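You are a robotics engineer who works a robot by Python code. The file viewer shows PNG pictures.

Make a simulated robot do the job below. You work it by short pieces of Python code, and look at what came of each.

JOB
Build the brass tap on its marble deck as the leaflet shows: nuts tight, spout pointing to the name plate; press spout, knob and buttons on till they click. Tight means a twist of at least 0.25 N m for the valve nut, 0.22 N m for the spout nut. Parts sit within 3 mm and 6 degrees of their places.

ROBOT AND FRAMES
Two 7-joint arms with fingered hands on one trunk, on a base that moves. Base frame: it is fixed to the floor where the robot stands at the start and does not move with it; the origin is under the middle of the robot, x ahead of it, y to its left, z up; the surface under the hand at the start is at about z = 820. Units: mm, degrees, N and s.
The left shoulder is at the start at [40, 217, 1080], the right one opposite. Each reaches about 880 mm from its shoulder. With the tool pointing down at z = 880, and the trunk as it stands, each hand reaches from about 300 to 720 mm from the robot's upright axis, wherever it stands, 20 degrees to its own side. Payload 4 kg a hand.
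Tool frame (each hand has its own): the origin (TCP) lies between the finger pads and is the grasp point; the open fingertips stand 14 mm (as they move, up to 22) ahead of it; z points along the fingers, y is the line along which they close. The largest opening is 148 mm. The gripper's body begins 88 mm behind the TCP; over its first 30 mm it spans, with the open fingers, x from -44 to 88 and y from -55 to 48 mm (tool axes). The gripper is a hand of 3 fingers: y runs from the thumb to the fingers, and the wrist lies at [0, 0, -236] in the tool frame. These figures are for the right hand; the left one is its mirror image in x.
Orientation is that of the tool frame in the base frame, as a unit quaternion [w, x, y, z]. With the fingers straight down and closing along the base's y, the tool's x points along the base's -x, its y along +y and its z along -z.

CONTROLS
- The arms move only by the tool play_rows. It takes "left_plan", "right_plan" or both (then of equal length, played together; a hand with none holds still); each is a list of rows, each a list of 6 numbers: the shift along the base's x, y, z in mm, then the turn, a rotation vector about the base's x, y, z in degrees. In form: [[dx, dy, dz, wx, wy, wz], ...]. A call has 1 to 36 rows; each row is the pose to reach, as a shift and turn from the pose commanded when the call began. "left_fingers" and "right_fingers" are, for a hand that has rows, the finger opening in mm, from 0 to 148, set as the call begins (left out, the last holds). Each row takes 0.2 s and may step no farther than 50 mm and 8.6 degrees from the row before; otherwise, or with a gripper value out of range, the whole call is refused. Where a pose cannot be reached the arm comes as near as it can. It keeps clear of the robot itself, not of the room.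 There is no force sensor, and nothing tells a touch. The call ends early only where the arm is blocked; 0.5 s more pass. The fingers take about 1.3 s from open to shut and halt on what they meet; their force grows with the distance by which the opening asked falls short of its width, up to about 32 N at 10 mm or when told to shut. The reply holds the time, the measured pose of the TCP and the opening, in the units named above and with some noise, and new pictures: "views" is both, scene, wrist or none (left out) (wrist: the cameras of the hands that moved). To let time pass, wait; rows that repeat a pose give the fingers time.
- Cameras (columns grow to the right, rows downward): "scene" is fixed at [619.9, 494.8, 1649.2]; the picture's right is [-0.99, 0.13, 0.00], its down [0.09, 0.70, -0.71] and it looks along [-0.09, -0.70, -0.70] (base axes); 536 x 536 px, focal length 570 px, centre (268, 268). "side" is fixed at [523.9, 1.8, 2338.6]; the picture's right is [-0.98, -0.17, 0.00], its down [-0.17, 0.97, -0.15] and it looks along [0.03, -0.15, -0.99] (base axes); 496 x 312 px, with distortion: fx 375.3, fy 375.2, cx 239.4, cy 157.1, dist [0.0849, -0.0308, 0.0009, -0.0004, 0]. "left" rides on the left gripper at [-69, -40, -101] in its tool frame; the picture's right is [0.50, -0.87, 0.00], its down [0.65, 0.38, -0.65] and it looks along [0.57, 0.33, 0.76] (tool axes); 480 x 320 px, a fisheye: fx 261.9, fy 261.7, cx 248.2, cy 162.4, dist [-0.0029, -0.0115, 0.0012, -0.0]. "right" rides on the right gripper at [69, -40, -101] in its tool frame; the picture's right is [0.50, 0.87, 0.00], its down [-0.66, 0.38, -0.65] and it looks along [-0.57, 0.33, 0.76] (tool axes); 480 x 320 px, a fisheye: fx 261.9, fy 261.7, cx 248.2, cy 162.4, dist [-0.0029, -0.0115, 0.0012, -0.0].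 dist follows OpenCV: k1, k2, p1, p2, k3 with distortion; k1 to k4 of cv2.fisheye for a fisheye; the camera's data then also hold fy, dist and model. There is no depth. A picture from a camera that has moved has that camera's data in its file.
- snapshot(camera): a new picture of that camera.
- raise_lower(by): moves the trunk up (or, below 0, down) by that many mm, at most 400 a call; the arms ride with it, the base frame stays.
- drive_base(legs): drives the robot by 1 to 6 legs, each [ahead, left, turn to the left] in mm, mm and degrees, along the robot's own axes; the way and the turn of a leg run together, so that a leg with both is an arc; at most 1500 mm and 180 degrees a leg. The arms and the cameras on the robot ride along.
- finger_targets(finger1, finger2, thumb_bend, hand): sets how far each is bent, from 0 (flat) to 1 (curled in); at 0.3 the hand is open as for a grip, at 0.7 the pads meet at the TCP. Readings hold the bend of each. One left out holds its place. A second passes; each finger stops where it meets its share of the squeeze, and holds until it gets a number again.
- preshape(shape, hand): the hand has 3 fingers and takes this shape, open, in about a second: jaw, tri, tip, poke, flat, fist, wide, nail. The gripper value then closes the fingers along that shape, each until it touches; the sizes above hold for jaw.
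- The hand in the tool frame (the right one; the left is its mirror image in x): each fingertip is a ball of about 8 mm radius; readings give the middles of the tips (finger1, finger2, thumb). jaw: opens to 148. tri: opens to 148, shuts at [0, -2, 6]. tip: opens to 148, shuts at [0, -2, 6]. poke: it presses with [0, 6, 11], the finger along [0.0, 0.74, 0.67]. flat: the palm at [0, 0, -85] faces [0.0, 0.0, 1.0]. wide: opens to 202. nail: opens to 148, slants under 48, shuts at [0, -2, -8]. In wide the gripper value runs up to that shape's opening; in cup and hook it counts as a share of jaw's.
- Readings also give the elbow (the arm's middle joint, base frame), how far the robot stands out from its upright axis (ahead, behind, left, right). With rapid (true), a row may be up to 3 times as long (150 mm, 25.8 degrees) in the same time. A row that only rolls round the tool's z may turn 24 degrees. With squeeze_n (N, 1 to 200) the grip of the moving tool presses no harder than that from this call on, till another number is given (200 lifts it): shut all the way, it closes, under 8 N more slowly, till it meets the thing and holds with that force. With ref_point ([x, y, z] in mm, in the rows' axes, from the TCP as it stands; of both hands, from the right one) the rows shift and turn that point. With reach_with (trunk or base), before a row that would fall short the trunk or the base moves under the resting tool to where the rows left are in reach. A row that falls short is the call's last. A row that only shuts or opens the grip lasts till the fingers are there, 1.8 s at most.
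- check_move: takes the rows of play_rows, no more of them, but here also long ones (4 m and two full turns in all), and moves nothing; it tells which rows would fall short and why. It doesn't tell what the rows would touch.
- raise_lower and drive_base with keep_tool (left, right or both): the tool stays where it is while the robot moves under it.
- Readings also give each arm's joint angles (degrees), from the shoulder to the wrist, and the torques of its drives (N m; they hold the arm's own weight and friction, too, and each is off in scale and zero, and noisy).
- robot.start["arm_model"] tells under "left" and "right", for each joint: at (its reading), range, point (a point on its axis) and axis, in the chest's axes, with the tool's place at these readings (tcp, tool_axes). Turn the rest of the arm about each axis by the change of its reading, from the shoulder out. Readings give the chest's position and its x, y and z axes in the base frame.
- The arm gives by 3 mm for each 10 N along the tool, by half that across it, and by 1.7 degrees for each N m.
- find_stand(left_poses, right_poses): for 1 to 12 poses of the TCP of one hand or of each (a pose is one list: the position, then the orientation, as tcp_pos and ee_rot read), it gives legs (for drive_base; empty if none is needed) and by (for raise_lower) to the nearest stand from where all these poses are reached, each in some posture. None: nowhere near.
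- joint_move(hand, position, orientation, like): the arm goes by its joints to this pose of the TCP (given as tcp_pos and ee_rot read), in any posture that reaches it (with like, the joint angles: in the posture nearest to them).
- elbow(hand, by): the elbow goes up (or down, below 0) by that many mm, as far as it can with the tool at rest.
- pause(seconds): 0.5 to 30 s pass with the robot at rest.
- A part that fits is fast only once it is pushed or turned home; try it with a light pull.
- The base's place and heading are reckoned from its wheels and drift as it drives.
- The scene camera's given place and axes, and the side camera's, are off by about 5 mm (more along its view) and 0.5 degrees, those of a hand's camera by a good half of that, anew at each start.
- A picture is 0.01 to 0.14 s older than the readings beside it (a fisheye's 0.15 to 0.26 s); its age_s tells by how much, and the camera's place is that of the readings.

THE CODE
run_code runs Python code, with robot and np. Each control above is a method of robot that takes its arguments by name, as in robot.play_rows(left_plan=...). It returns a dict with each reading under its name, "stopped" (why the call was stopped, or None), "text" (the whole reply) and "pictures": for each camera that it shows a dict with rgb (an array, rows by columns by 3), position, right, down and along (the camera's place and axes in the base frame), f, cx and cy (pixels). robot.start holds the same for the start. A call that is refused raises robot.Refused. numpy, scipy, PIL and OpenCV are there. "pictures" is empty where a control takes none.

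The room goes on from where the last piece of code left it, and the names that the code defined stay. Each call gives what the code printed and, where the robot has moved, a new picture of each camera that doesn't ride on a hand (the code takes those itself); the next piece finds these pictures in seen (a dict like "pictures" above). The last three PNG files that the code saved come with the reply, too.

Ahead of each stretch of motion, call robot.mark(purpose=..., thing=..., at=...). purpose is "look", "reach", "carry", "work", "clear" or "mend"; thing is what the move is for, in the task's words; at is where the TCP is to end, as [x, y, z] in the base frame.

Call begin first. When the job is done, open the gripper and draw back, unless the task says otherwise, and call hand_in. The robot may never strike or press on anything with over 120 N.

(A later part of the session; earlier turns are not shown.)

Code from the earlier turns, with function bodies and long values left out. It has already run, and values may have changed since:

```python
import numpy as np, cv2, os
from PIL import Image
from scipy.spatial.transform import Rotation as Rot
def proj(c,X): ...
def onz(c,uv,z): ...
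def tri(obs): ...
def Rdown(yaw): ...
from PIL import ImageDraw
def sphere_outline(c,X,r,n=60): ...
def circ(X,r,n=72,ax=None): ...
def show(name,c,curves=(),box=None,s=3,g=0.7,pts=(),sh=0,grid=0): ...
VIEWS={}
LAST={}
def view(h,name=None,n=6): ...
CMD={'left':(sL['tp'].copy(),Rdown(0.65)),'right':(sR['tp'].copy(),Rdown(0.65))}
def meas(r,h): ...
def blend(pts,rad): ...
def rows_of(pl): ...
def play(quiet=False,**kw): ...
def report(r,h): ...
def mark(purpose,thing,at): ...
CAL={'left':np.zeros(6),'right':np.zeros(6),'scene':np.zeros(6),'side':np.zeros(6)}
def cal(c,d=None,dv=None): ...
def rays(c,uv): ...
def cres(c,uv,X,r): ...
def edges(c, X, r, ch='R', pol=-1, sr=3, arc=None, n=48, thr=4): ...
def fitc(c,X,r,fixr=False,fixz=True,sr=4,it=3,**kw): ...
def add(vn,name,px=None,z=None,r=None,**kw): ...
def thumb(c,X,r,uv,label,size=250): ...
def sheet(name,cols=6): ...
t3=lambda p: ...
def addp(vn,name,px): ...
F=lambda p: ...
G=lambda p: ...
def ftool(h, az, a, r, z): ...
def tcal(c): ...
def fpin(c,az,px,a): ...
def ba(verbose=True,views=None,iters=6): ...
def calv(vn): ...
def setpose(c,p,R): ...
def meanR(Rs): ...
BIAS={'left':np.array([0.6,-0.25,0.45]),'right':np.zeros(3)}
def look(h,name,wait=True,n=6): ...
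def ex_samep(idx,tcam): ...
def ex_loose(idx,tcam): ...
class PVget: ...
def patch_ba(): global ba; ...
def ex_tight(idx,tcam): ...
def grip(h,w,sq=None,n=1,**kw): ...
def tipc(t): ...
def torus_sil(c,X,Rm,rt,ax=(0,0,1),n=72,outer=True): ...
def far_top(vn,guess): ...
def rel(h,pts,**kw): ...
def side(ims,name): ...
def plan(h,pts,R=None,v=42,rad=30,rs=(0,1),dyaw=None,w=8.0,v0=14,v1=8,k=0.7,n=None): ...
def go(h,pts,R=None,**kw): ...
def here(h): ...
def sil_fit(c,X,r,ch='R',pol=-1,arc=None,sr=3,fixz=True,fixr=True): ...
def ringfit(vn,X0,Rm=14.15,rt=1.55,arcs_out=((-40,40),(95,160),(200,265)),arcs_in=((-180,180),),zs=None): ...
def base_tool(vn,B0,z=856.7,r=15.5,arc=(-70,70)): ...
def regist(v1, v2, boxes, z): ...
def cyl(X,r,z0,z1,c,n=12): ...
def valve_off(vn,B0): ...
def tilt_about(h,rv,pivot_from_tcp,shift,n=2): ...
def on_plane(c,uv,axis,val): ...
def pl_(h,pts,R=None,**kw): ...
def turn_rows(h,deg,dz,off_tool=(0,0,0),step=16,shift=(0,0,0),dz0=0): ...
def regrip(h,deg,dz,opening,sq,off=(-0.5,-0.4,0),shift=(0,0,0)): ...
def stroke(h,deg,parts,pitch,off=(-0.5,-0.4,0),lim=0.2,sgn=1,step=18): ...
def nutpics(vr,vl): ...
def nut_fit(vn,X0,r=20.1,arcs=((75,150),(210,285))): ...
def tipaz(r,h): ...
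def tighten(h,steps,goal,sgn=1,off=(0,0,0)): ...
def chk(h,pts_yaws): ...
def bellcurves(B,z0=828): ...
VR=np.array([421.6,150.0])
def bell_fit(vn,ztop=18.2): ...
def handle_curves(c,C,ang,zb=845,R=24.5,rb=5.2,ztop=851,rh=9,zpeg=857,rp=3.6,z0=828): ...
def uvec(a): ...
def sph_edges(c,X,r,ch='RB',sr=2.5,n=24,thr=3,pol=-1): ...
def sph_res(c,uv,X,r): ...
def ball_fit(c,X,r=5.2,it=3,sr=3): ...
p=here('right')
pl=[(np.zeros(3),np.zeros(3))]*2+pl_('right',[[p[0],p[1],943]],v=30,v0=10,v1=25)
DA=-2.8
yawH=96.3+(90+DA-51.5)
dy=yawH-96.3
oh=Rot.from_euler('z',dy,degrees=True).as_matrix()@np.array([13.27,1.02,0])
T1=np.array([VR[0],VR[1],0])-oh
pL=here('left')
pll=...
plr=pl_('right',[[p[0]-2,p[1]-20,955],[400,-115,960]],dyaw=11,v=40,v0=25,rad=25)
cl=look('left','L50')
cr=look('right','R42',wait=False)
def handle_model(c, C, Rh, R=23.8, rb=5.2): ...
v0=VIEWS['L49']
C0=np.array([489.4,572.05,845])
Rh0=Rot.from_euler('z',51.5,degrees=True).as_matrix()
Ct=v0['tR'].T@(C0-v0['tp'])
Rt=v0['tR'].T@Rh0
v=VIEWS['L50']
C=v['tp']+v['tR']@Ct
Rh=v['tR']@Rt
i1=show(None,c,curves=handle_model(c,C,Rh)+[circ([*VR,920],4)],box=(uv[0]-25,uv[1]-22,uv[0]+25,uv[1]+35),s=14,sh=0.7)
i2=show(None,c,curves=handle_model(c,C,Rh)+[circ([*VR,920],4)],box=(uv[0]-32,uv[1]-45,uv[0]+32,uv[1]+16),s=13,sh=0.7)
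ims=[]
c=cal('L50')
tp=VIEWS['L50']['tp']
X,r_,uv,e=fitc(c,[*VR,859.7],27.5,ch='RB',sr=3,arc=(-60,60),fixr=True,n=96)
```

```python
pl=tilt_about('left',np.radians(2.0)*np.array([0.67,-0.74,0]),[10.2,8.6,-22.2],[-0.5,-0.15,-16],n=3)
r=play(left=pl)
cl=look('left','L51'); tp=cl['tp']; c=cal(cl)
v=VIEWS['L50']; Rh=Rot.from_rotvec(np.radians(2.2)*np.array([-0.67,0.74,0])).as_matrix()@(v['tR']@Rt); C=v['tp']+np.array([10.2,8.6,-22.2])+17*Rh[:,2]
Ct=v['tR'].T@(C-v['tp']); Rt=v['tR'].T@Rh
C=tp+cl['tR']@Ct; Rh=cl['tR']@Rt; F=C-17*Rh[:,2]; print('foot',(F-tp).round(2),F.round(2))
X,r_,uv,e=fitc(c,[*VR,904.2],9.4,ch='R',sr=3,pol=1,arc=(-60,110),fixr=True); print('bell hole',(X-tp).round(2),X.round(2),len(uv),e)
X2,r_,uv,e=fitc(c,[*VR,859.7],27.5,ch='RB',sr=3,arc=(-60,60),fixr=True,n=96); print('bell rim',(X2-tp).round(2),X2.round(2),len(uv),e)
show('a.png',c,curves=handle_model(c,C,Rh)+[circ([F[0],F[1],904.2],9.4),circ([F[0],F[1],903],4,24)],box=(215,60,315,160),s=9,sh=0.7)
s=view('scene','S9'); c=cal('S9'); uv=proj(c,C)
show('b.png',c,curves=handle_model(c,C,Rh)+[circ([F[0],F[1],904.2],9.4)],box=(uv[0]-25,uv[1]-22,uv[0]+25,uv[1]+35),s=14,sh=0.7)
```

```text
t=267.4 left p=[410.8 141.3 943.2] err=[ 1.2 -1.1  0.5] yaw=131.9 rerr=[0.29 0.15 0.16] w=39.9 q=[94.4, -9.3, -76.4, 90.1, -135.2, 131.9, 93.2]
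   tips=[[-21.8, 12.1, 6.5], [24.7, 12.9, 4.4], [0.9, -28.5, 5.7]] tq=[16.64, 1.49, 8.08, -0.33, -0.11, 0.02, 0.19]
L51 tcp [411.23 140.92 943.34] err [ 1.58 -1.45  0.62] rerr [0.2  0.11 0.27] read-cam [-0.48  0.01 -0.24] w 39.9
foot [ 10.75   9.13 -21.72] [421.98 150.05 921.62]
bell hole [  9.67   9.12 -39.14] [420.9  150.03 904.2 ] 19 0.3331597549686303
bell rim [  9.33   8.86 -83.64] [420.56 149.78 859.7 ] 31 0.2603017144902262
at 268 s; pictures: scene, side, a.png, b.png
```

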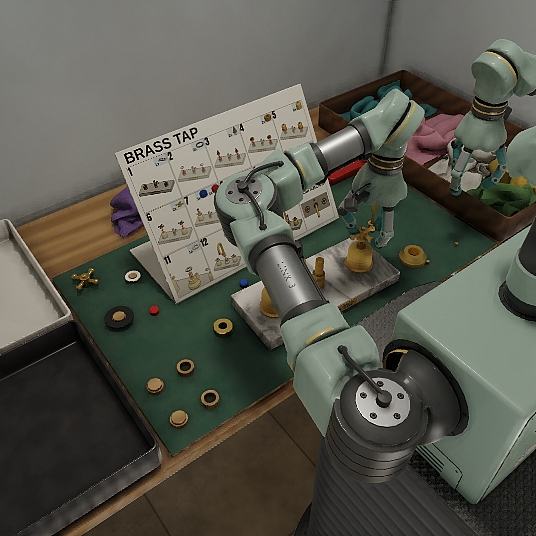

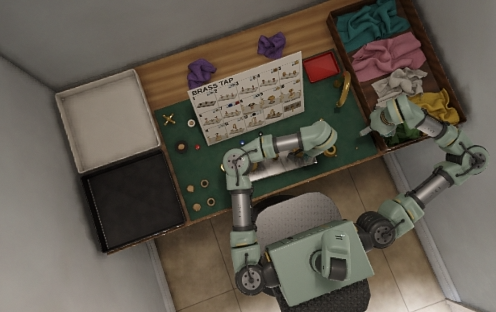

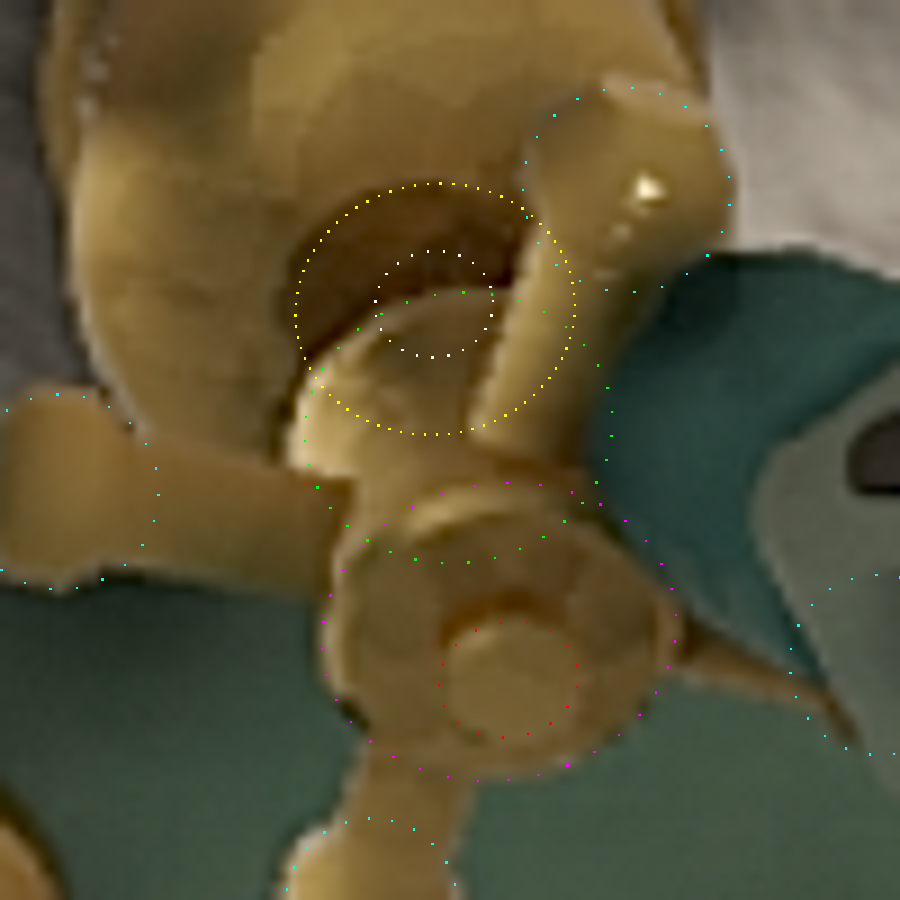

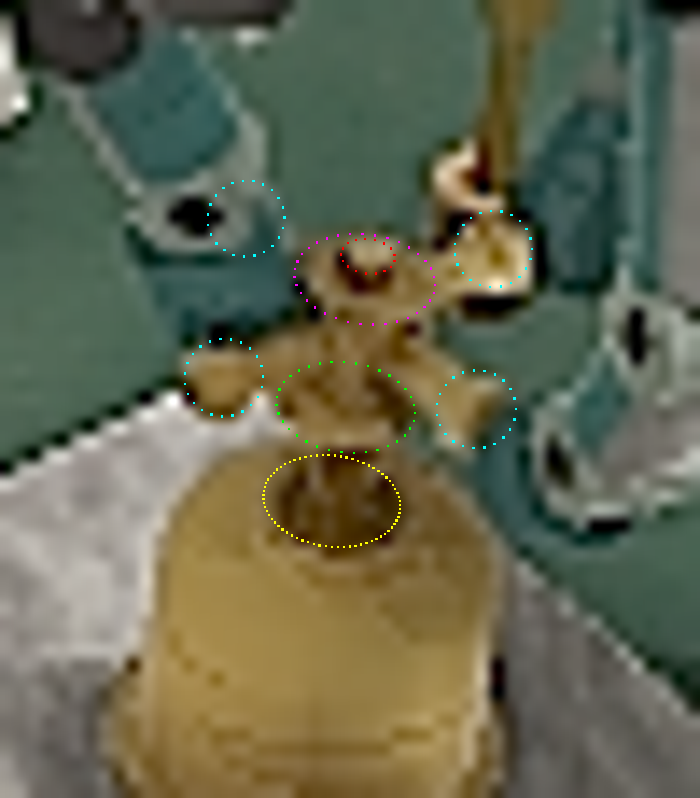

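```python
mark('work','cross handle',[411,141,925])
r=rel('left',[[-0.6,0,-1],[-0.6,0,-5.5]],v=3,v0=3,v1=3,rad=0.5)
def hview(vn,box=(215,60,315,160),s=9,name='a.png'):
    v=VIEWS[vn]; c=cal(vn); C=v['tp']+v['tR']@Ct; Rh=v['tR']@Rt; F=C-17*Rh[:,2]
    X,r_,uv,e=fitc(c,C+6*Rh[:,2],9.4,ch='RB',sr=3,pol=-1,fixr=True,arc=(60,300))
    print('foot',F.round(2),'top shift',(X-C-6*Rh[:,2]).round(2),len(uv),round(e,2),'arm angle',round(np.degrees(np.arctan2(Rh[1,0],Rh[0,0])),1))
    return show(name,c,curves=handle_model(c,C,Rh)+[circ([F[0],F[1],904.2],9.4)],box=box,s=s,sh=0.7)
cl=look('left','L52'); print(LAST['r']['left_joint torques']); hview('L52')
```

```text
t=269.0 left p=[409.6 141.9 936.9] err=[ 0.5 -0.5 -0.3] yaw=132.0 rerr=[0.18 0.14 0.32] w=39.9 q=[93.6, -9.2, -76.7, 90.7, -135.5, 131.5, 93.8]
   tips=[[-21.8, 12.1, 6.5], [24.7, 12.9, 4.4], [0.9, -28.5, 5.7]] tq=[16.6, 1.7, 7.84, -0.15, -0.15, 0.06, 0.21]
L52 tcp [410.02 141.28 937.08] err [ 0.97 -1.08 -0.14] rerr [0.12 0.11 0.18] read-cam [-0.75  0.13 -0.13] w 39.9
[17.23, 1.54, 8.03, -0.52, -0.14, 0.14, 0.17]
foot [420.79 150.37 915.34] top shift [-0.13  0.09 -0.  ] 23 0.27 arm angle 87.1
at 270 s; pictures: scene, side, a.png
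```

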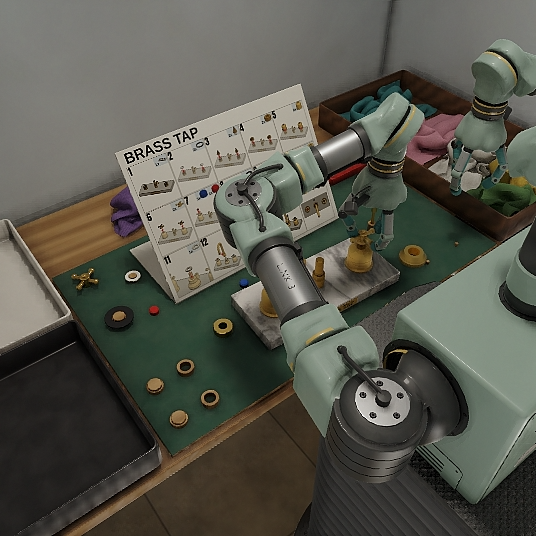

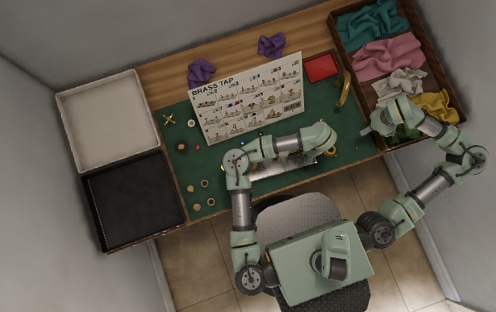

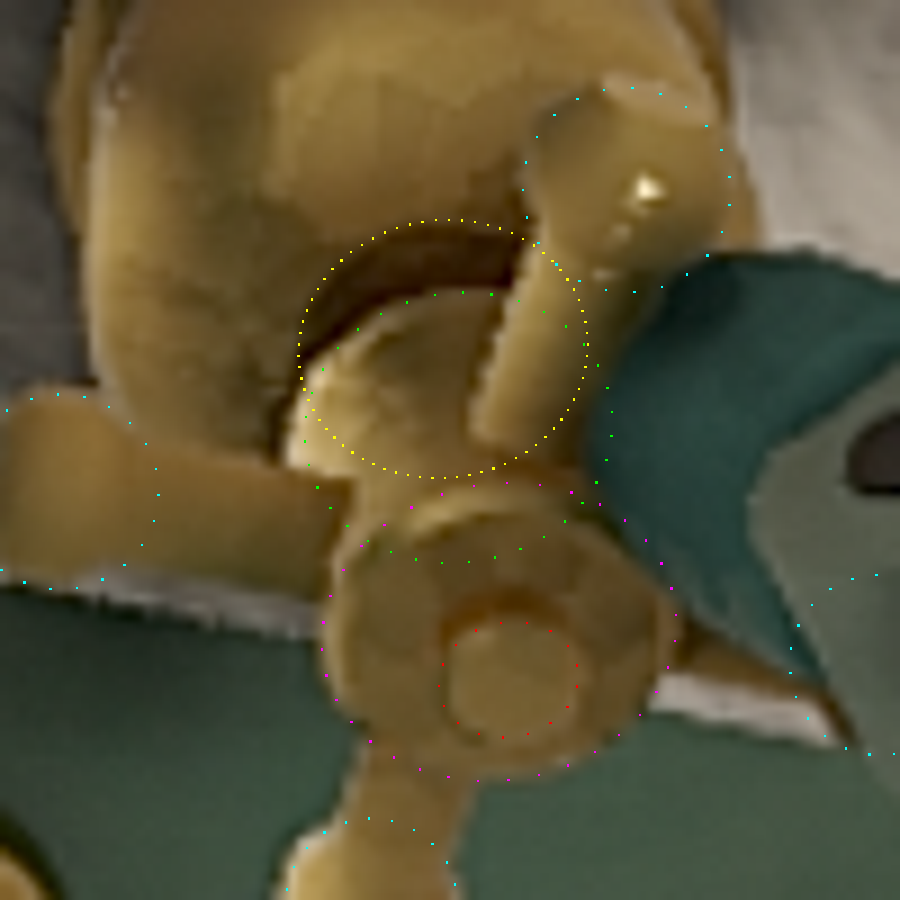

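```python
r=rel('left',[[0.3,0,-11.8]],v=4,v0=4,v1=2)
cl=look('left','L53'); print(LAST['r']['left_joint torques']); hview('L53')
s=view('scene','S10'); c=cal('S10'); v=VIEWS['L53']; C=v['tp']+v['tR']@Ct; Rh=v['tR']@Rt; uv=proj(c,C)
show('b.png',c,curves=handle_model(c,C,Rh),box=(uv[0]-25,uv[1]-22,uv[0]+25,uv[1]+35),s=14,sh=0.7)
```

```text
t=270.7 left p=[409.1 141.2 925.9] err=[-0.3 -1.2  0.5] yaw=131.9 rerr=[0.18 0.14 0.16] w=41.0 q=[92.3, -8.9, -77.4, 91.5, -136.2, 130.6, 94.5]
   tips=[[-21.8, 12.1, 6.5], [24.7, 12.9, 4.4], [0.1, -27.9, 4.4]] tq=[16.44, 2.17, 7.41, -0.33, -0.17, 0.26, 0.22]
L53 tcp [409.89 140.68 926.22] err [ 0.54 -1.69  0.8 ] rerr [0.13 0.11 0.21] read-cam [-1.4   0.29 -0.71] w 41.0
[17.01, 1.95, 7.45, -0.48, -0.13, 0.39, 0.15]
foot [420.65 149.77 904.49] top shift [-0.4  -0.38 -0.  ] 22 0.38 arm angle 87.1
at 271 s; pictures: scene, side, a.png, b.png
```

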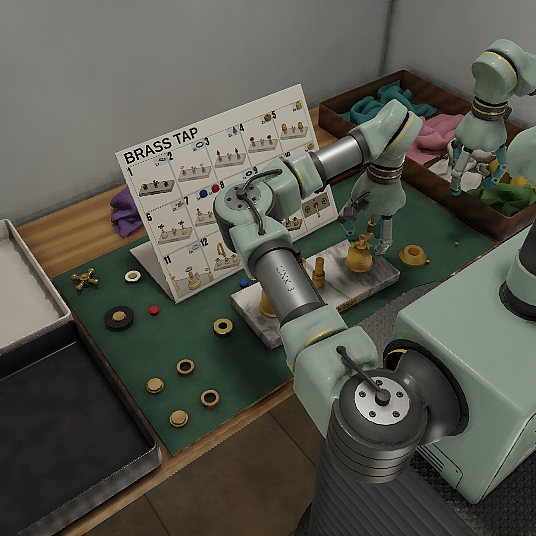

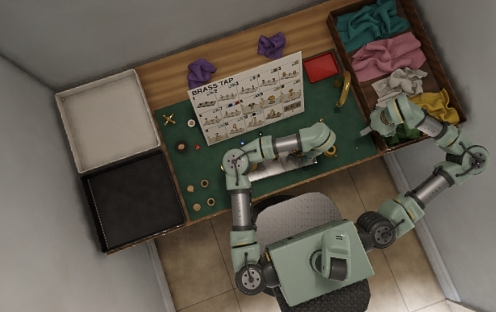

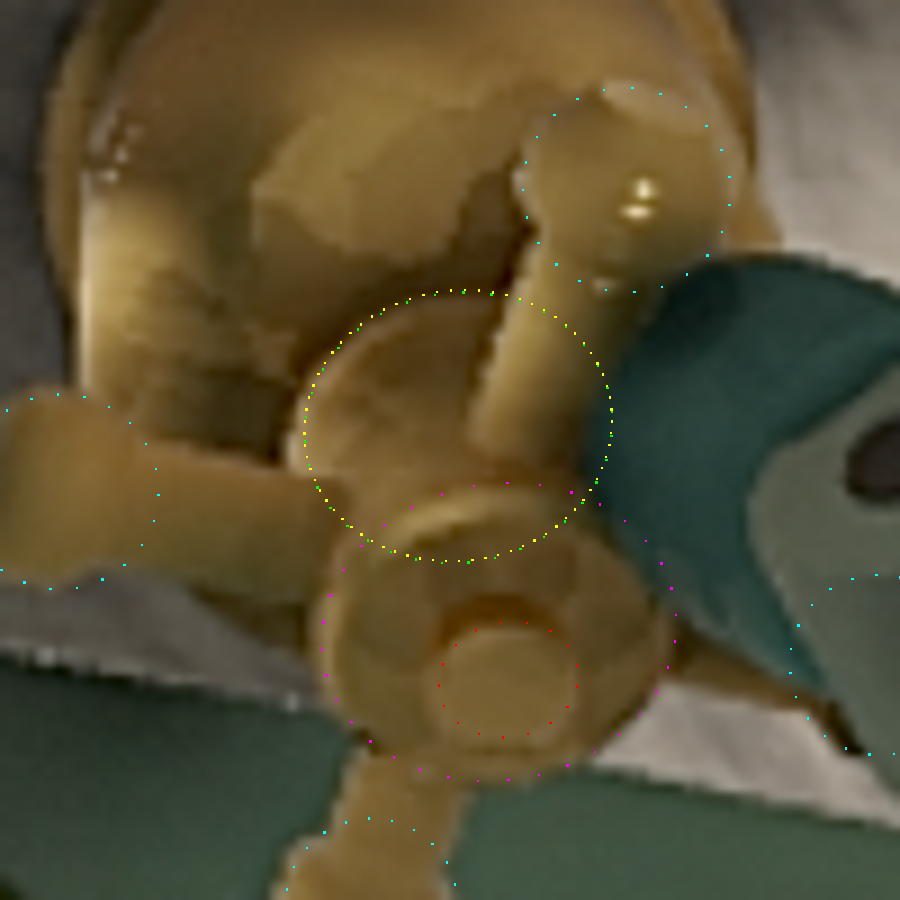

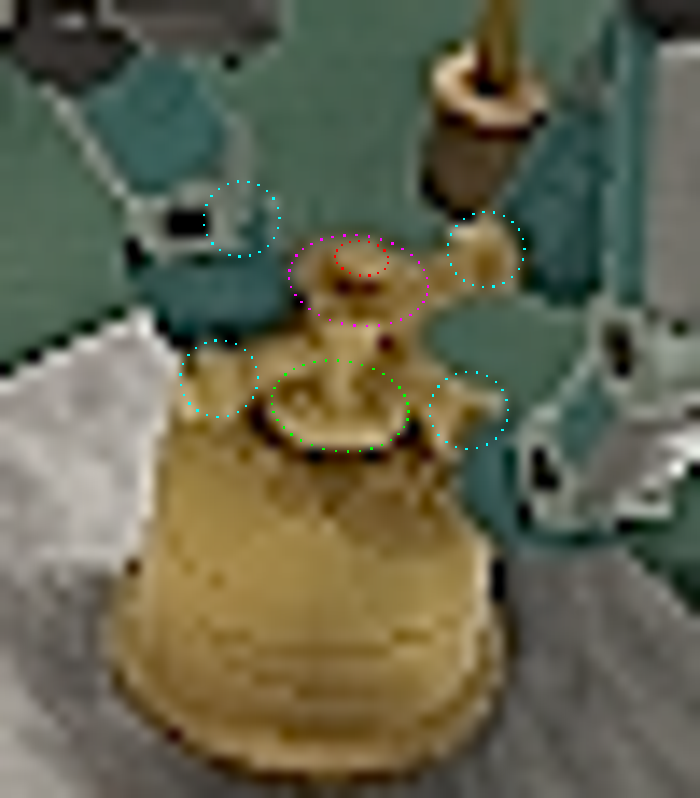

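```python
S=dict(cal('S8')); S['rgb']=(VIEWS['S8']['rgb']+VIEWS['S9']['rgb']+VIEWS['S10']['rgb'])/3
HA=np.array([718,595,845.]); uv=proj(S,HA); print(uv)
box=(uv[0]-24,uv[1]-22,uv[0]+24,uv[1]+22); print(box)
show('a.png',S,box=box,s=18,sh=0.7,pts=[HA])
for vn,v in VIEWS.items():
    if v['cam'] in('left','right'):
        cc=cal(vn); d=np.linalg.norm(HA-cc['position']); u_=proj(cc,HA); fr=(HA-cc['position'])@cc['along']
        if d<420 and fr>0 and 15<u_[0]<465 and 15<u_[1]<305: print(vn,round(d),u_.round(),cc['position'].round())
```

```text
[ 89.182 278.126]
(np.float64(65.18247558983353), np.float64(256.1264565682989), np.float64(113.18247558983353), np.float64(300.1264565682989))
at 271 s; pictures: a.png
```

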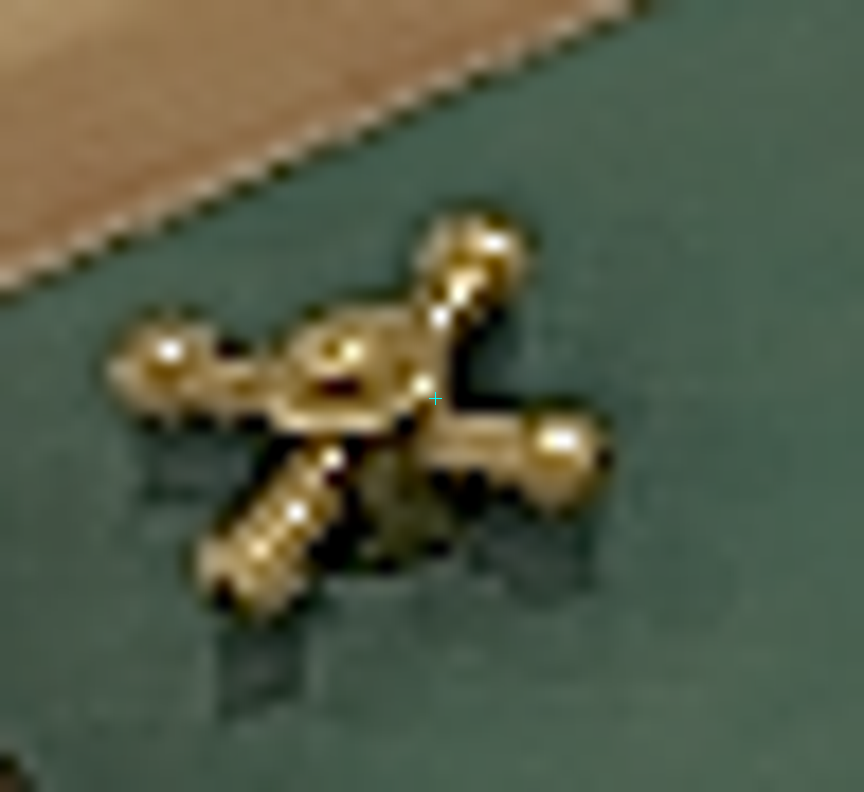

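```python
px=[(163,366),(472,259),(556,458),(245,570)]
P=np.array([onz(S,(65+x/18,256+y/18),845) for x,y in px]); HA=P.mean(0); print(P.round(1),HA.round(1))
an=[np.degrees(np.arctan2(*(p-HA)[1::-1])) for p in P]; print(np.round(an,1),np.linalg.norm(P-HA,axis=1).round(1))
AA=np.mean([a%90 for a in an]); print(AA)
def chkR(h,poses):
    p0,R0=CMD[h]; rows=[(np.array(p,float)-BIAS[h]-p0,Rot.from_matrix(R@R0.T).as_rotvec()) for p,R in poses]
    r=robot.check_move(**{h+'_plan':rows_of(rows)}); return r['text']
def tiltR(deg,az): # fingers lean toward azimuth az
    d=uvec(az); return Rot.from_rotvec(np.radians(deg)*np.cross([0,0,-1.],d)).as_matrix()
for th in (AA-45,AA+45):
    yw=th+90; T=HA-12.3*uvec(th)+[0,0,5.6]
    for tl in (0,3,6):
        R=tiltR(tl,9)@Rdown(yw)
        print(round(yw),tl,chkR('left',[([410,141,975],CMD['left'][1]),([500,500,975],Rdown(yw)),(T+[0,0,40],R),(T,R)]).split('\nleft fingertips')[0])
```

```text
[[740.7 617.  845. ]
 [735.8 582.7 845. ]
 [701.5 588.2 845. ]
 [706.1 622.3 845. ]] [721.  602.6 845. ]
[  36.3  -53.4 -143.6  127.1] [24.4 24.8 24.2 24.8]
36.60039627369483
82 0 left hand would fall short: row 3, 4 (row 3: the arm is stretched; short by 12.0 mm and 0.0 degrees; no clear posture reaches the last pose from here; it does with the base 100.0 mm ahead and 0.0 to the left; it does with the tool turned by [-14.0, -5.0, 0.0] degrees about the base axes; with reach_with the robot looks for a place from which the rows are in reach)
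82 3 every row is in reach
82 6 every row is in reach
172 0 left hand would fall short: row 3, 4 (row 3: the arm is stretched; short by 20.0 mm and 0.0 degrees; no clear posture reaches the last pose from here; it does with the base 100.0 mm ahead and 0.0 to the left; it does with the tool turned by [-12.0, -27.0, 0.0] degrees about the base axes; with reach_with the robot looks for a place from which the rows are in reach)
172 3 left hand would fall short: row 3, 4 (row 3: the arm is stretched; short by 6.0 mm and 0.0 degrees; no clear posture reaches the last pose from here; it does with the base 100.0 mm ahead and 0.0 to the left; it does with the tool turned by [-6.0, -14.0, 0.0] degrees about the base axes; with reach_with the robot looks for a place from which the rows are in reach)
172 6 every row is in reach
at 271 s; pictures: scene, side
```

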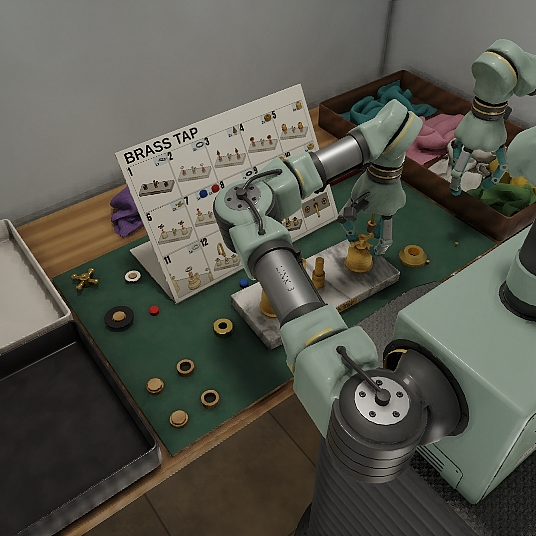

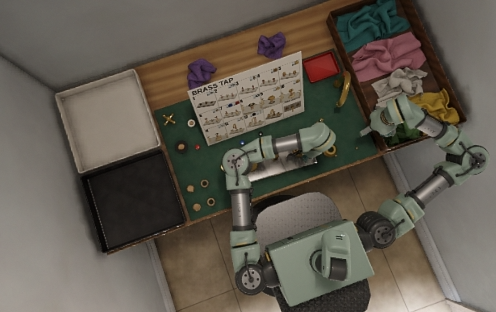

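```python
sd=view('side','D1',n=8); print(list(CAL.keys()))
uv=proj(S,[721,650,850]); 
cv=[np.linspace([560,662,872],[800,662,872],40),np.linspace([560,662,822],[800,662,822],40)]
i1=show(None,S,curves=cv,box=(0,uv[1]-75,130,uv[1]+55),s=7,sh=0.7)
cs=cal(sd) if 'side' in CAL else sd; uv=proj(cs,[721,650,850])
i2=show(None,cs,curves=cv+handle_curves(cs,HA,AA)[:1],box=(uv[0]-35,uv[1]-30,uv[0]+35,uv[1]+40),s=13,sh=0.7)
side([i1,i2],'a.png')
```

```text
['left', 'right', 'scene', 'side']
at 271 s; pictures: a.png
```

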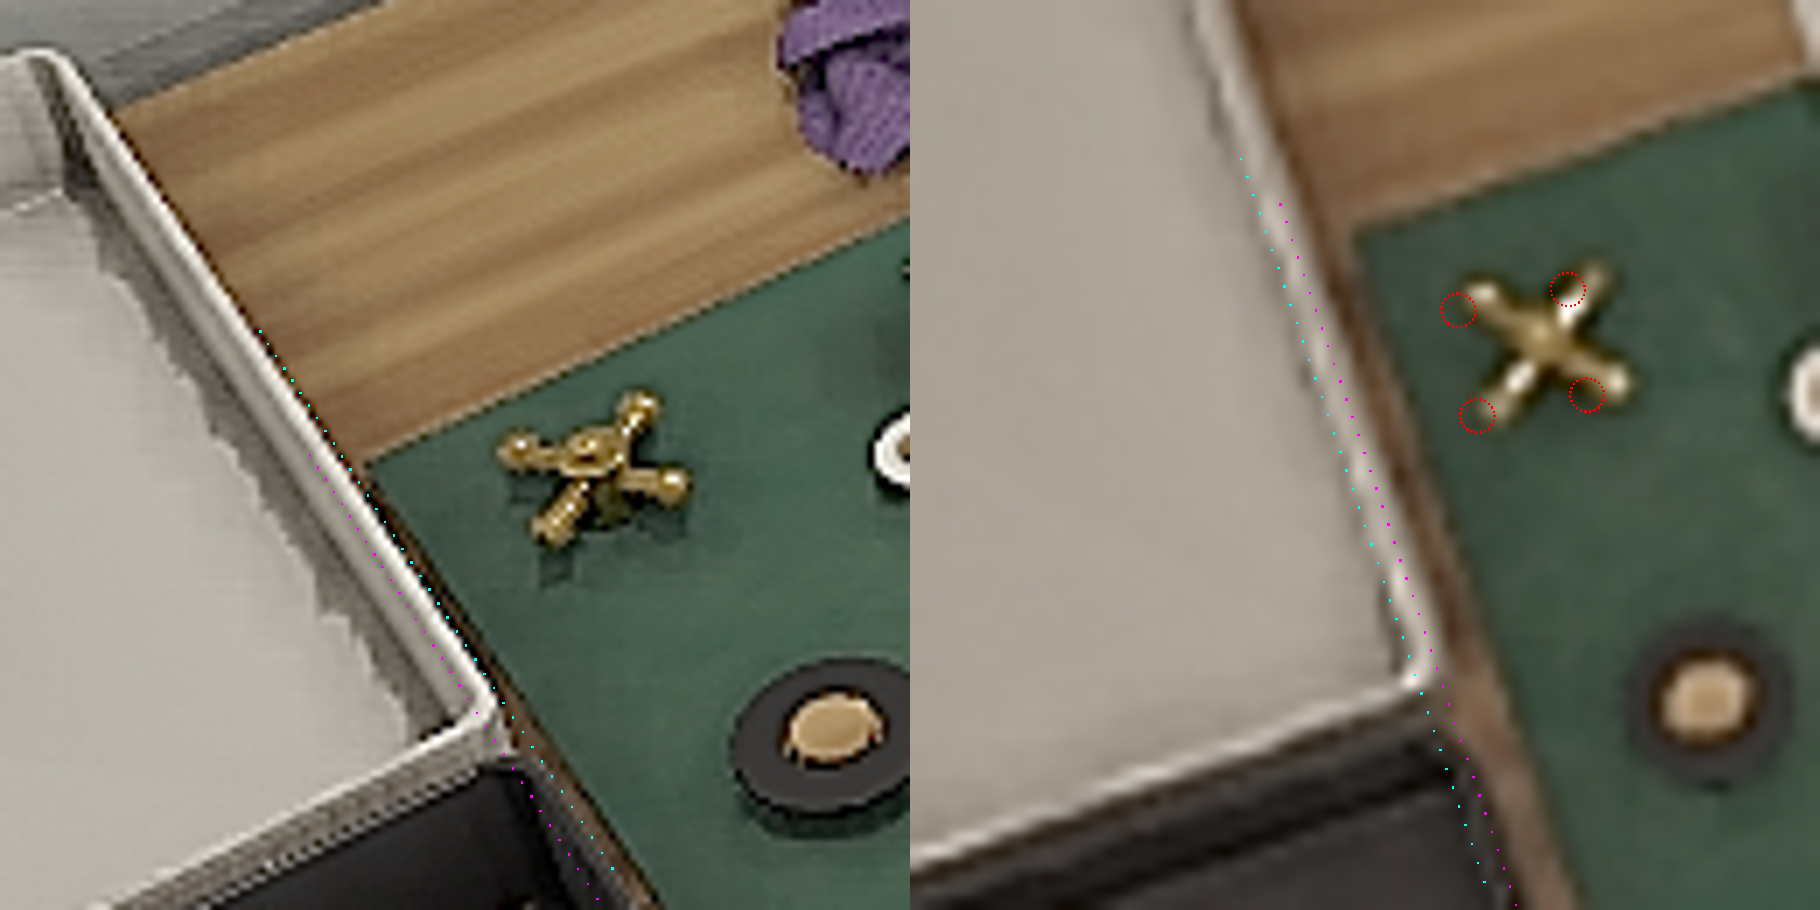

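```python
uvs=proj(S,[721,650,850]); oS=np.array([0,int(uvs[1]-75)]); uvd=proj(cs,[721,650,850]); oD=np.array([int(uvd[0]-35),int(uvd[1]-30)])
fS=lambda x,y:oS+np.array([x,y])/7; fD=lambda x,y:oD+np.array([x-910,y])/13
off1=fD(1550,336)-proj(cs,[HA[0],HA[1],848]); off2=fD(1706,699)-proj(cs,[593.6,591.6,842.5]); print(off1,off2)
print('peg',onz(S,fS(833,728),842.5))
off=(off1+off2)/2
print('corner',tri([(S,fS(487,707)),(cs,fD(1420,678)-off2)]))
for z in (862,872,882,892):
    print(z,'scene',onz(S,fS(487,707),z).round(1),onz(S,fS(350,500),z).round(1),onz(S,fS(60,58),z).round(1),'side',onz(cs,fD(1420,678)-off2,z).round(1),onz(cs,fD(1312,330)-off1,z).round(1))
# hand views that see the corner
X=np.array([640,668,875.])
for vn,v in VIEWS.items():
    if v['cam'] in('left','right'):
        cc=cal(vn); d=np.linalg.norm(X-cc['position']); u_=proj(cc,X); fr=(X-cc['position'])@cc['along']
        if fr>0 and 5<u_[0]<475 and 5<u_[1]<315: print(vn,round(d),u_.round(),end='; ')
```

```text
[ 2.236 -1.091] [ 1.493 -1.542]
peg [595.177 590.913 842.5  ]
corner (array([620.227, 667.175, 880.895]), [array([ 0.06, -0.  ]), array([-0.03, -0.  ])])
862 scene [638.6 664.6 862. ] [732.1 665.1 862. ] [967.5 665.7 862. ] side [624.9 669.8 862. ] [743.  669.5 862. ]
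872 scene [628.9 666.  872. ] [721.3 666.5 872. ] [953.7 667.1 872. ] side [622.4 668.4 872. ] [739.7 668.  872. ]
882 scene [619.2 667.4 882. ] [710.4 667.9 882. ] [939.8 668.5 882. ] side [619.9 666.9 882. ] [736.4 666.6 882. ]
892 scene [609.5 668.8 892. ] [699.6 669.3 892. ] [926.  669.9 892. ] side [617.4 665.5 892. ] [733.2 665.1 892. ]
L1 315 [124.  45.]; R1 676 [424. 243.]; R2 677 [424. 243.]; R18 475 [350. 308.]; R19 477 [350. 308.]; R20 475 [354. 309.]; R21 474 [352. 312.]; R22 475 [353. 311.]; R23 475 [351. 313.]; R24 466 [424. 287.]; R25 488 [413. 258.]; R35 632 [442. 292.]; R36 631 [443. 295.]; R39 664 [159. 307.];
at 271 s; pictures: none, as the robot has not moved
```

```python
c=cal('S10'); v=VIEWS['L53']; tp=v['tp']; tR=v['tR']
dirs=[-tR[:,1]]
cv=[]
for rr in (40,50,60,70):
    cv.append(np.array([tp+rr*dirs[0]+tR[:,2]*z for z in range(10,-81,-10)]))
uv=proj(c,tp+40*dirs[0]+[0,0,35])
i1=show(None,c,curves=cv,box=(uv[0]-30,uv[1]-35,uv[0]+25,uv[1]+35),s=14,sh=0.7)
# the right hand seen from the left camera / own camera
c2=cal('L48'); v2=VIEWS['L48']; print(v2['tips'],v2['w'])
d2=v2['tR']@np.array([0,-1,0]); 
cv2=[np.array([v2['tp']+rr*d2+v2['tR'][:,2]*z for z in range(10,-81,-10)]) for rr in (40,50,60,70)]
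i2=show(None,c2,curves=cv2,box=(290,50,480,320),s=3.6,sh=0.5)
side([i1,i2],'a.png')
```

```text
[[-32.5  19.1   6.1]
 [ 34.   19.    6.1]
 [  0.3 -38.3   6.1]] 59.2
Traceback (most recent call last):
  File "code123", line 12, in <module>
    i2=show(None,c2,curves=cv2,box=(290,50,480,320),s=3.6,sh=0.5)
  File "code11", line 34, in show
    if sh: img=sharp(img,1.2,sh)
               ~~~~~^^^^^^^^^^^^
  File "code9", line 8, in sharp
    img=np.asarray(img,np.float32); return np.clip(img+a*(img-cv2.GaussianBlur(img,(0,0),s)),0,255)
                                                              ^^^^^^^^^^^^^^^^
AttributeError: 'list' object has no attribute 'GaussianBlur'
at 271 s; pictures: none, as the robot has not moved
```

```python
cvb=cv2
import cv2
i2=show(None,c2,curves=cvb,box=(290,50,480,320),s=3.6,sh=0.5)
side([i1,i2],'a.png')
```

```text
at 271 s; pictures: a.png
```

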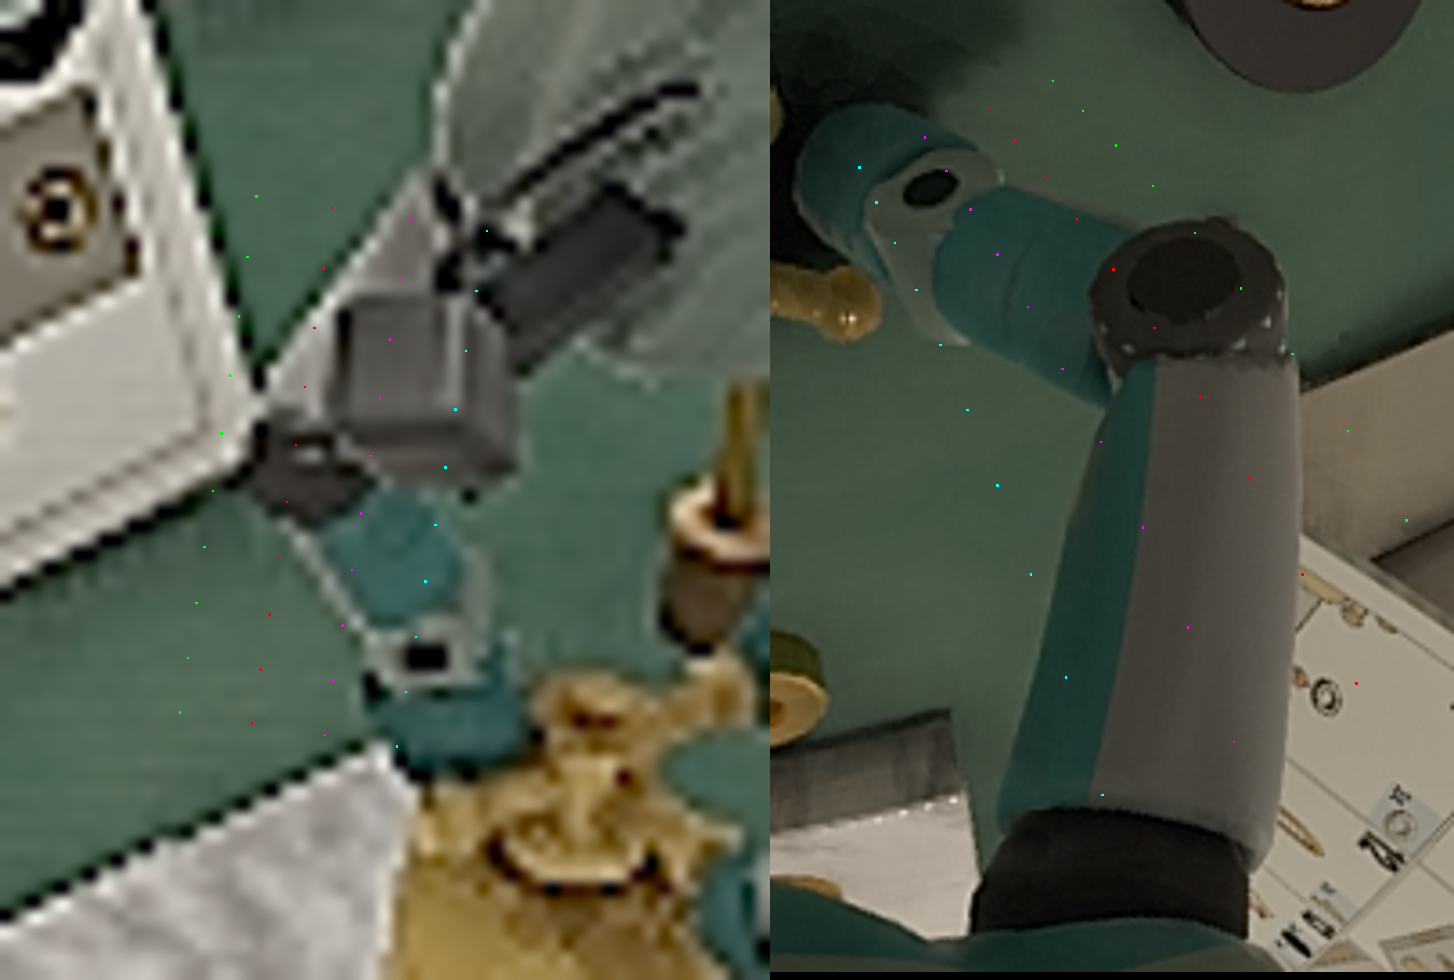

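```python
RED=np.array([573,530,837.5]); BLU=np.array([530.5,351.2,837.3])
def seen_in(X,dmax,margin=15):
    out=[]
    for vn,v in VIEWS.items():
        if v['cam'] in('left','right'):
            cc=cal(vn); d=np.linalg.norm(X-cc['position']); u_=proj(cc,X); fr=(X-cc['position'])@cc['along']
            if d<dmax and fr>0 and margin<u_[0]<480-margin and margin<u_[1]<320-margin: out.append((round(d),vn,round(np.degrees(np.arccos((cc['position'][2]-X[2])/d)))))
    return sorted(out)
def gallery(X,vns,hw_mm,curves=lambda c:[],name='a.png',size=330,W_=5,g=0.7):
    ims=[]
    for vn in vns:
        cc=cal(vn); uv=proj(cc,X); d=np.linalg.norm(X-cc['position']); hw=max(6,int(hw_mm*cc['f']/d))
        im=show(None,cc,curves=curves(cc),box=(uv[0]-hw,uv[1]-hw,uv[0]+hw,uv[1]+hw),s=size/2/hw,sh=0.7,g=g).resize((size,size)); ImageDraw.Draw(im).text((3,3),vn,fill='yellow'); ims.append(im)
    im=Image.new('RGB',(size*min(W_,len(ims)),size*((len(ims)+W_-1)//W_)))
    for i,t in enumerate(ims): im.paste(t,(size*(i%W_),size*(i//W_)))
    im.save(name)
print(seen_in(RED,260)); print(seen_in(BLU,260))
gallery(RED-[0,0,4],['L47','L48','L9','L25','S8'],20,lambda c:[circ(RED,8.8,30),circ([*RED[:2],828],8.8,30)],'a.png')
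gallery(BLU-[0,0,4],['L44','L45','L46','L43','R32','R33','R34','R30','R39','S7'],20,lambda c:[circ(BLU,8.8,30),circ([*BLU[:2],828],8.8,30)],'b.png')
```

```text
[(173, 'L48', 48), (173, 'L49', 48), (197, 'L47', 40), (201, 'L20', 48), (201, 'L21', 48), (205, 'L10', 47), (227, 'L8', 42)]
[(183, 'L46', 34), (188, 'R17', 32), (192, 'L12', 35), (192, 'L13', 35), (192, 'L45', 33), (197, 'L11', 34), (197, 'L29', 33), (199, 'L28', 32), (209, 'R27', 44), (210, 'L6', 31), (210, 'L7', 31), (210, 'R26', 44), (217, 'L27', 29), (217, 'R28', 46), (218, 'R29', 46), (221, 'L26', 30), (242, 'R21', 51), (242, 'R23', 51), (243, 'L44', 25), (243, 'R22', 51), (244, 'R20', 50), (245, 'R18', 50), (247, 'R19', 50), (249, 'R16', 50), (254, 'R15', 49), (254, 'R24', 52), (257, 'R14', 47)]
at 271 s; pictures: a.png, b.png
```

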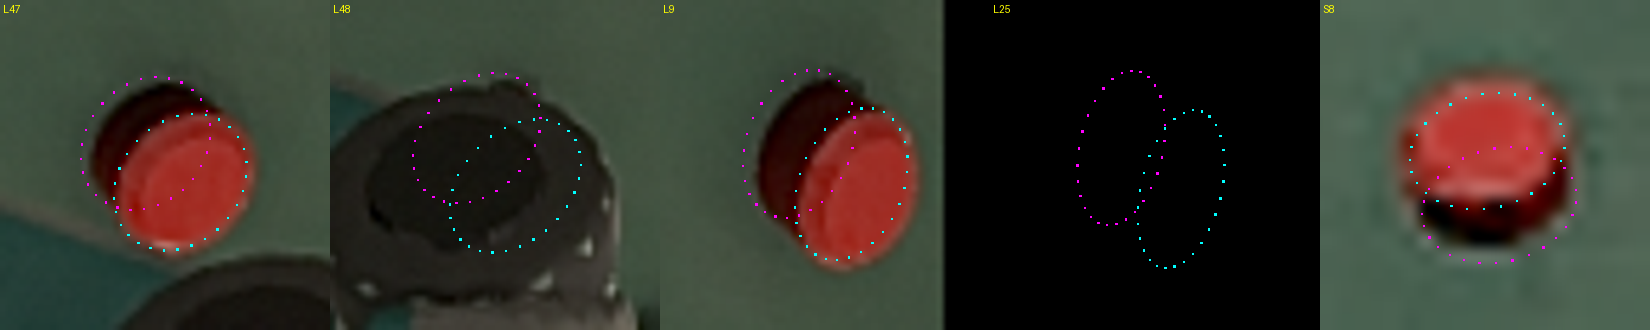

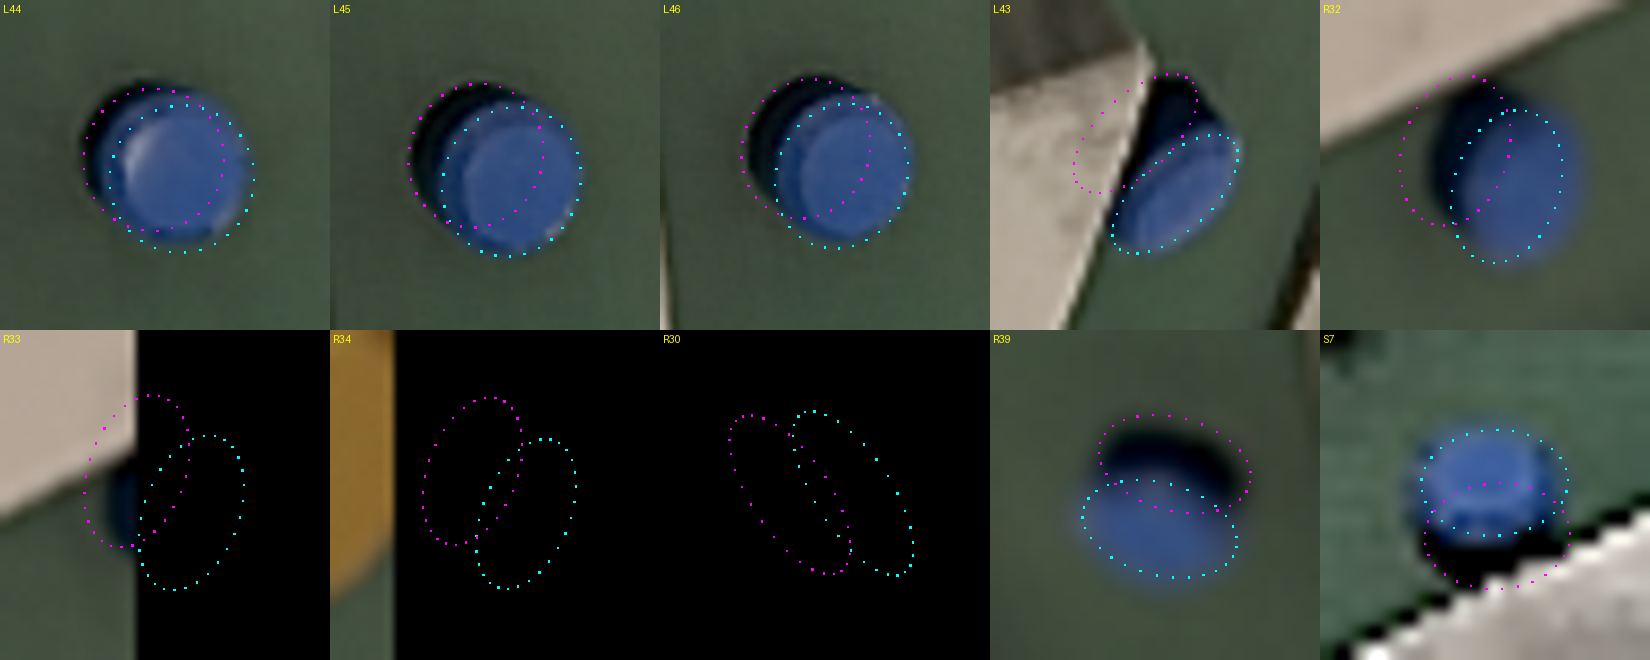

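```python
print([(vn,v.get('w')) for vn,v in VIEWS.items() if v['cam'] in('left','right') and v.get('w') is not None])
```

```text
[('L3', 40.6), ('R2', 148.1), ('L4', 25.9), ('L5', 25.4), ('L6', 0.0), ('L7', 43.2), ('L8', 43.2), ('L9', 30.4), ('L10', 29.2), ('L11', 29.1), ('L12', 29.2), ('L13', 41.9), ('L14', 40.9), ('L15', 30.2), ('R3', 62.3), ('L16', 30.1), ('R4', 62.3), ('L17', 31.1), ('L18', 31.0), ('L19', 42.8), ('R5', 62.3), ('L20', 31.0), ('L21', 18.0), ('L22', 17.2), ('R6', 62.3), ('L23', 16.5), ('R7', 62.3), ('L24', 16.2), ('R8', 62.3), ('L25', 31.1), ('R9', 62.3), ('L26', 14.5), ('R10', 62.3), ('L27', 14.5), ('L28', 13.7), ('R11', 62.3), ('L29', 33.8), ('R12', 53.8), ('L30', 33.6), ('R13', 36.3), ('R14', 36.2), ('L31', 33.6), ('R15', 36.3), ('L32', 33.6), ('R16', 36.7), ('L33', 33.6), ('R17', 37.2), ('L34', 33.6), ('R18', 38.8), ('L35', 33.6), ('R19', 38.3), ('L36', 33.6), ('R20', 36.5), ('L37', 33.6), ('R21', 37.7), ('L38', 33.6), ('R22', 33.9), ('L39', 33.6), ('R23', 36.7), ('L40', 33.6), ('R24', 11.1), ('L41', 33.6), ('R25', 0.0), ('R26', 54.1), ('R27', 36.5), ('R28', 36.3), ('R29', 36.8), ('R30', 53.5), ('R31', 37.3), ('R32', 38.1), ('R33', 37.1), ('R34', 37.2), ('R35', 37.8), ('R36', 35.8), ('R37', 63.9), ('L42', 63.0), ('R38', 43.8), ('L43', 43.6), ('L44', 43.9), ('L45', 42.7), ('L46', 42.7), ('R39', 43.3), ('L47', 59.2), ('R40', 43.3), ('L48', 59.2), ('R41', 43.0), ('L49', 39.4), ('L50', 39.9), ('R42', 59.3), ('L51', 39.9), ('L52', 39.9), ('L53', 41.0)]
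at 271 s; pictures: none, as the robot has not moved
```

```python
def fgrid(vn,dirt,lat,box,s):
    c=tcal(vn); d=np.array(dirt,float); n=np.array([-d[1],d[0],0]); n*=np.sign(n@c['position'])
    im=show(None,c,box=box,s=s,sh=0.5,g=0.6); dr=ImageDraw.Draw(im); o=np.array(box[:2])
    for rr in range(10,71,10):
        P=np.array([rr*d+lat*n+[0,0,z] for z in np.arange(10,-61,-2.)]); uv=(proj(c,P)-o)*s; dr.line([tuple(p) for p in uv],fill='yellow'); dr.text(tuple(uv[0]),str(rr),fill='yellow')
    for z in range(10,-61,-10):
        P=np.array([rr*d+lat*n+[0,0,z] for rr in np.arange(10,71,2.)]); uv=(proj(c,P)-o)*s; dr.line([tuple(p) for p in uv],fill='cyan'); dr.text(tuple(uv[-1]),str(z),fill='cyan')
    return im
side([fgrid('L6',[0,-1,0],0,(235,60,440,260),4.3),fgrid('L21',[0,-1,0],0,(235,60,440,260),4.3)],'a.png')
side([fgrid('L6',[-.866,.5,0],9,(50,60,260,260),4.3),fgrid('L21',[-.866,.5,0],9,(50,60,260,260),4.3)],'b.png')
print(VIEWS['L6']['tips'],VIEWS['L21']['tips'])
```

```text
[[-5.8  4.6  6.4]
 [ 4.9  3.4  7.1]
 [ 0.5 -5.7  5.5]] [[-13.1   6.    5.2]
 [ 11.7   7.7   5.7]
 [  0.2 -14.3   4.5]]
at 271 s; pictures: a.png, b.png
```

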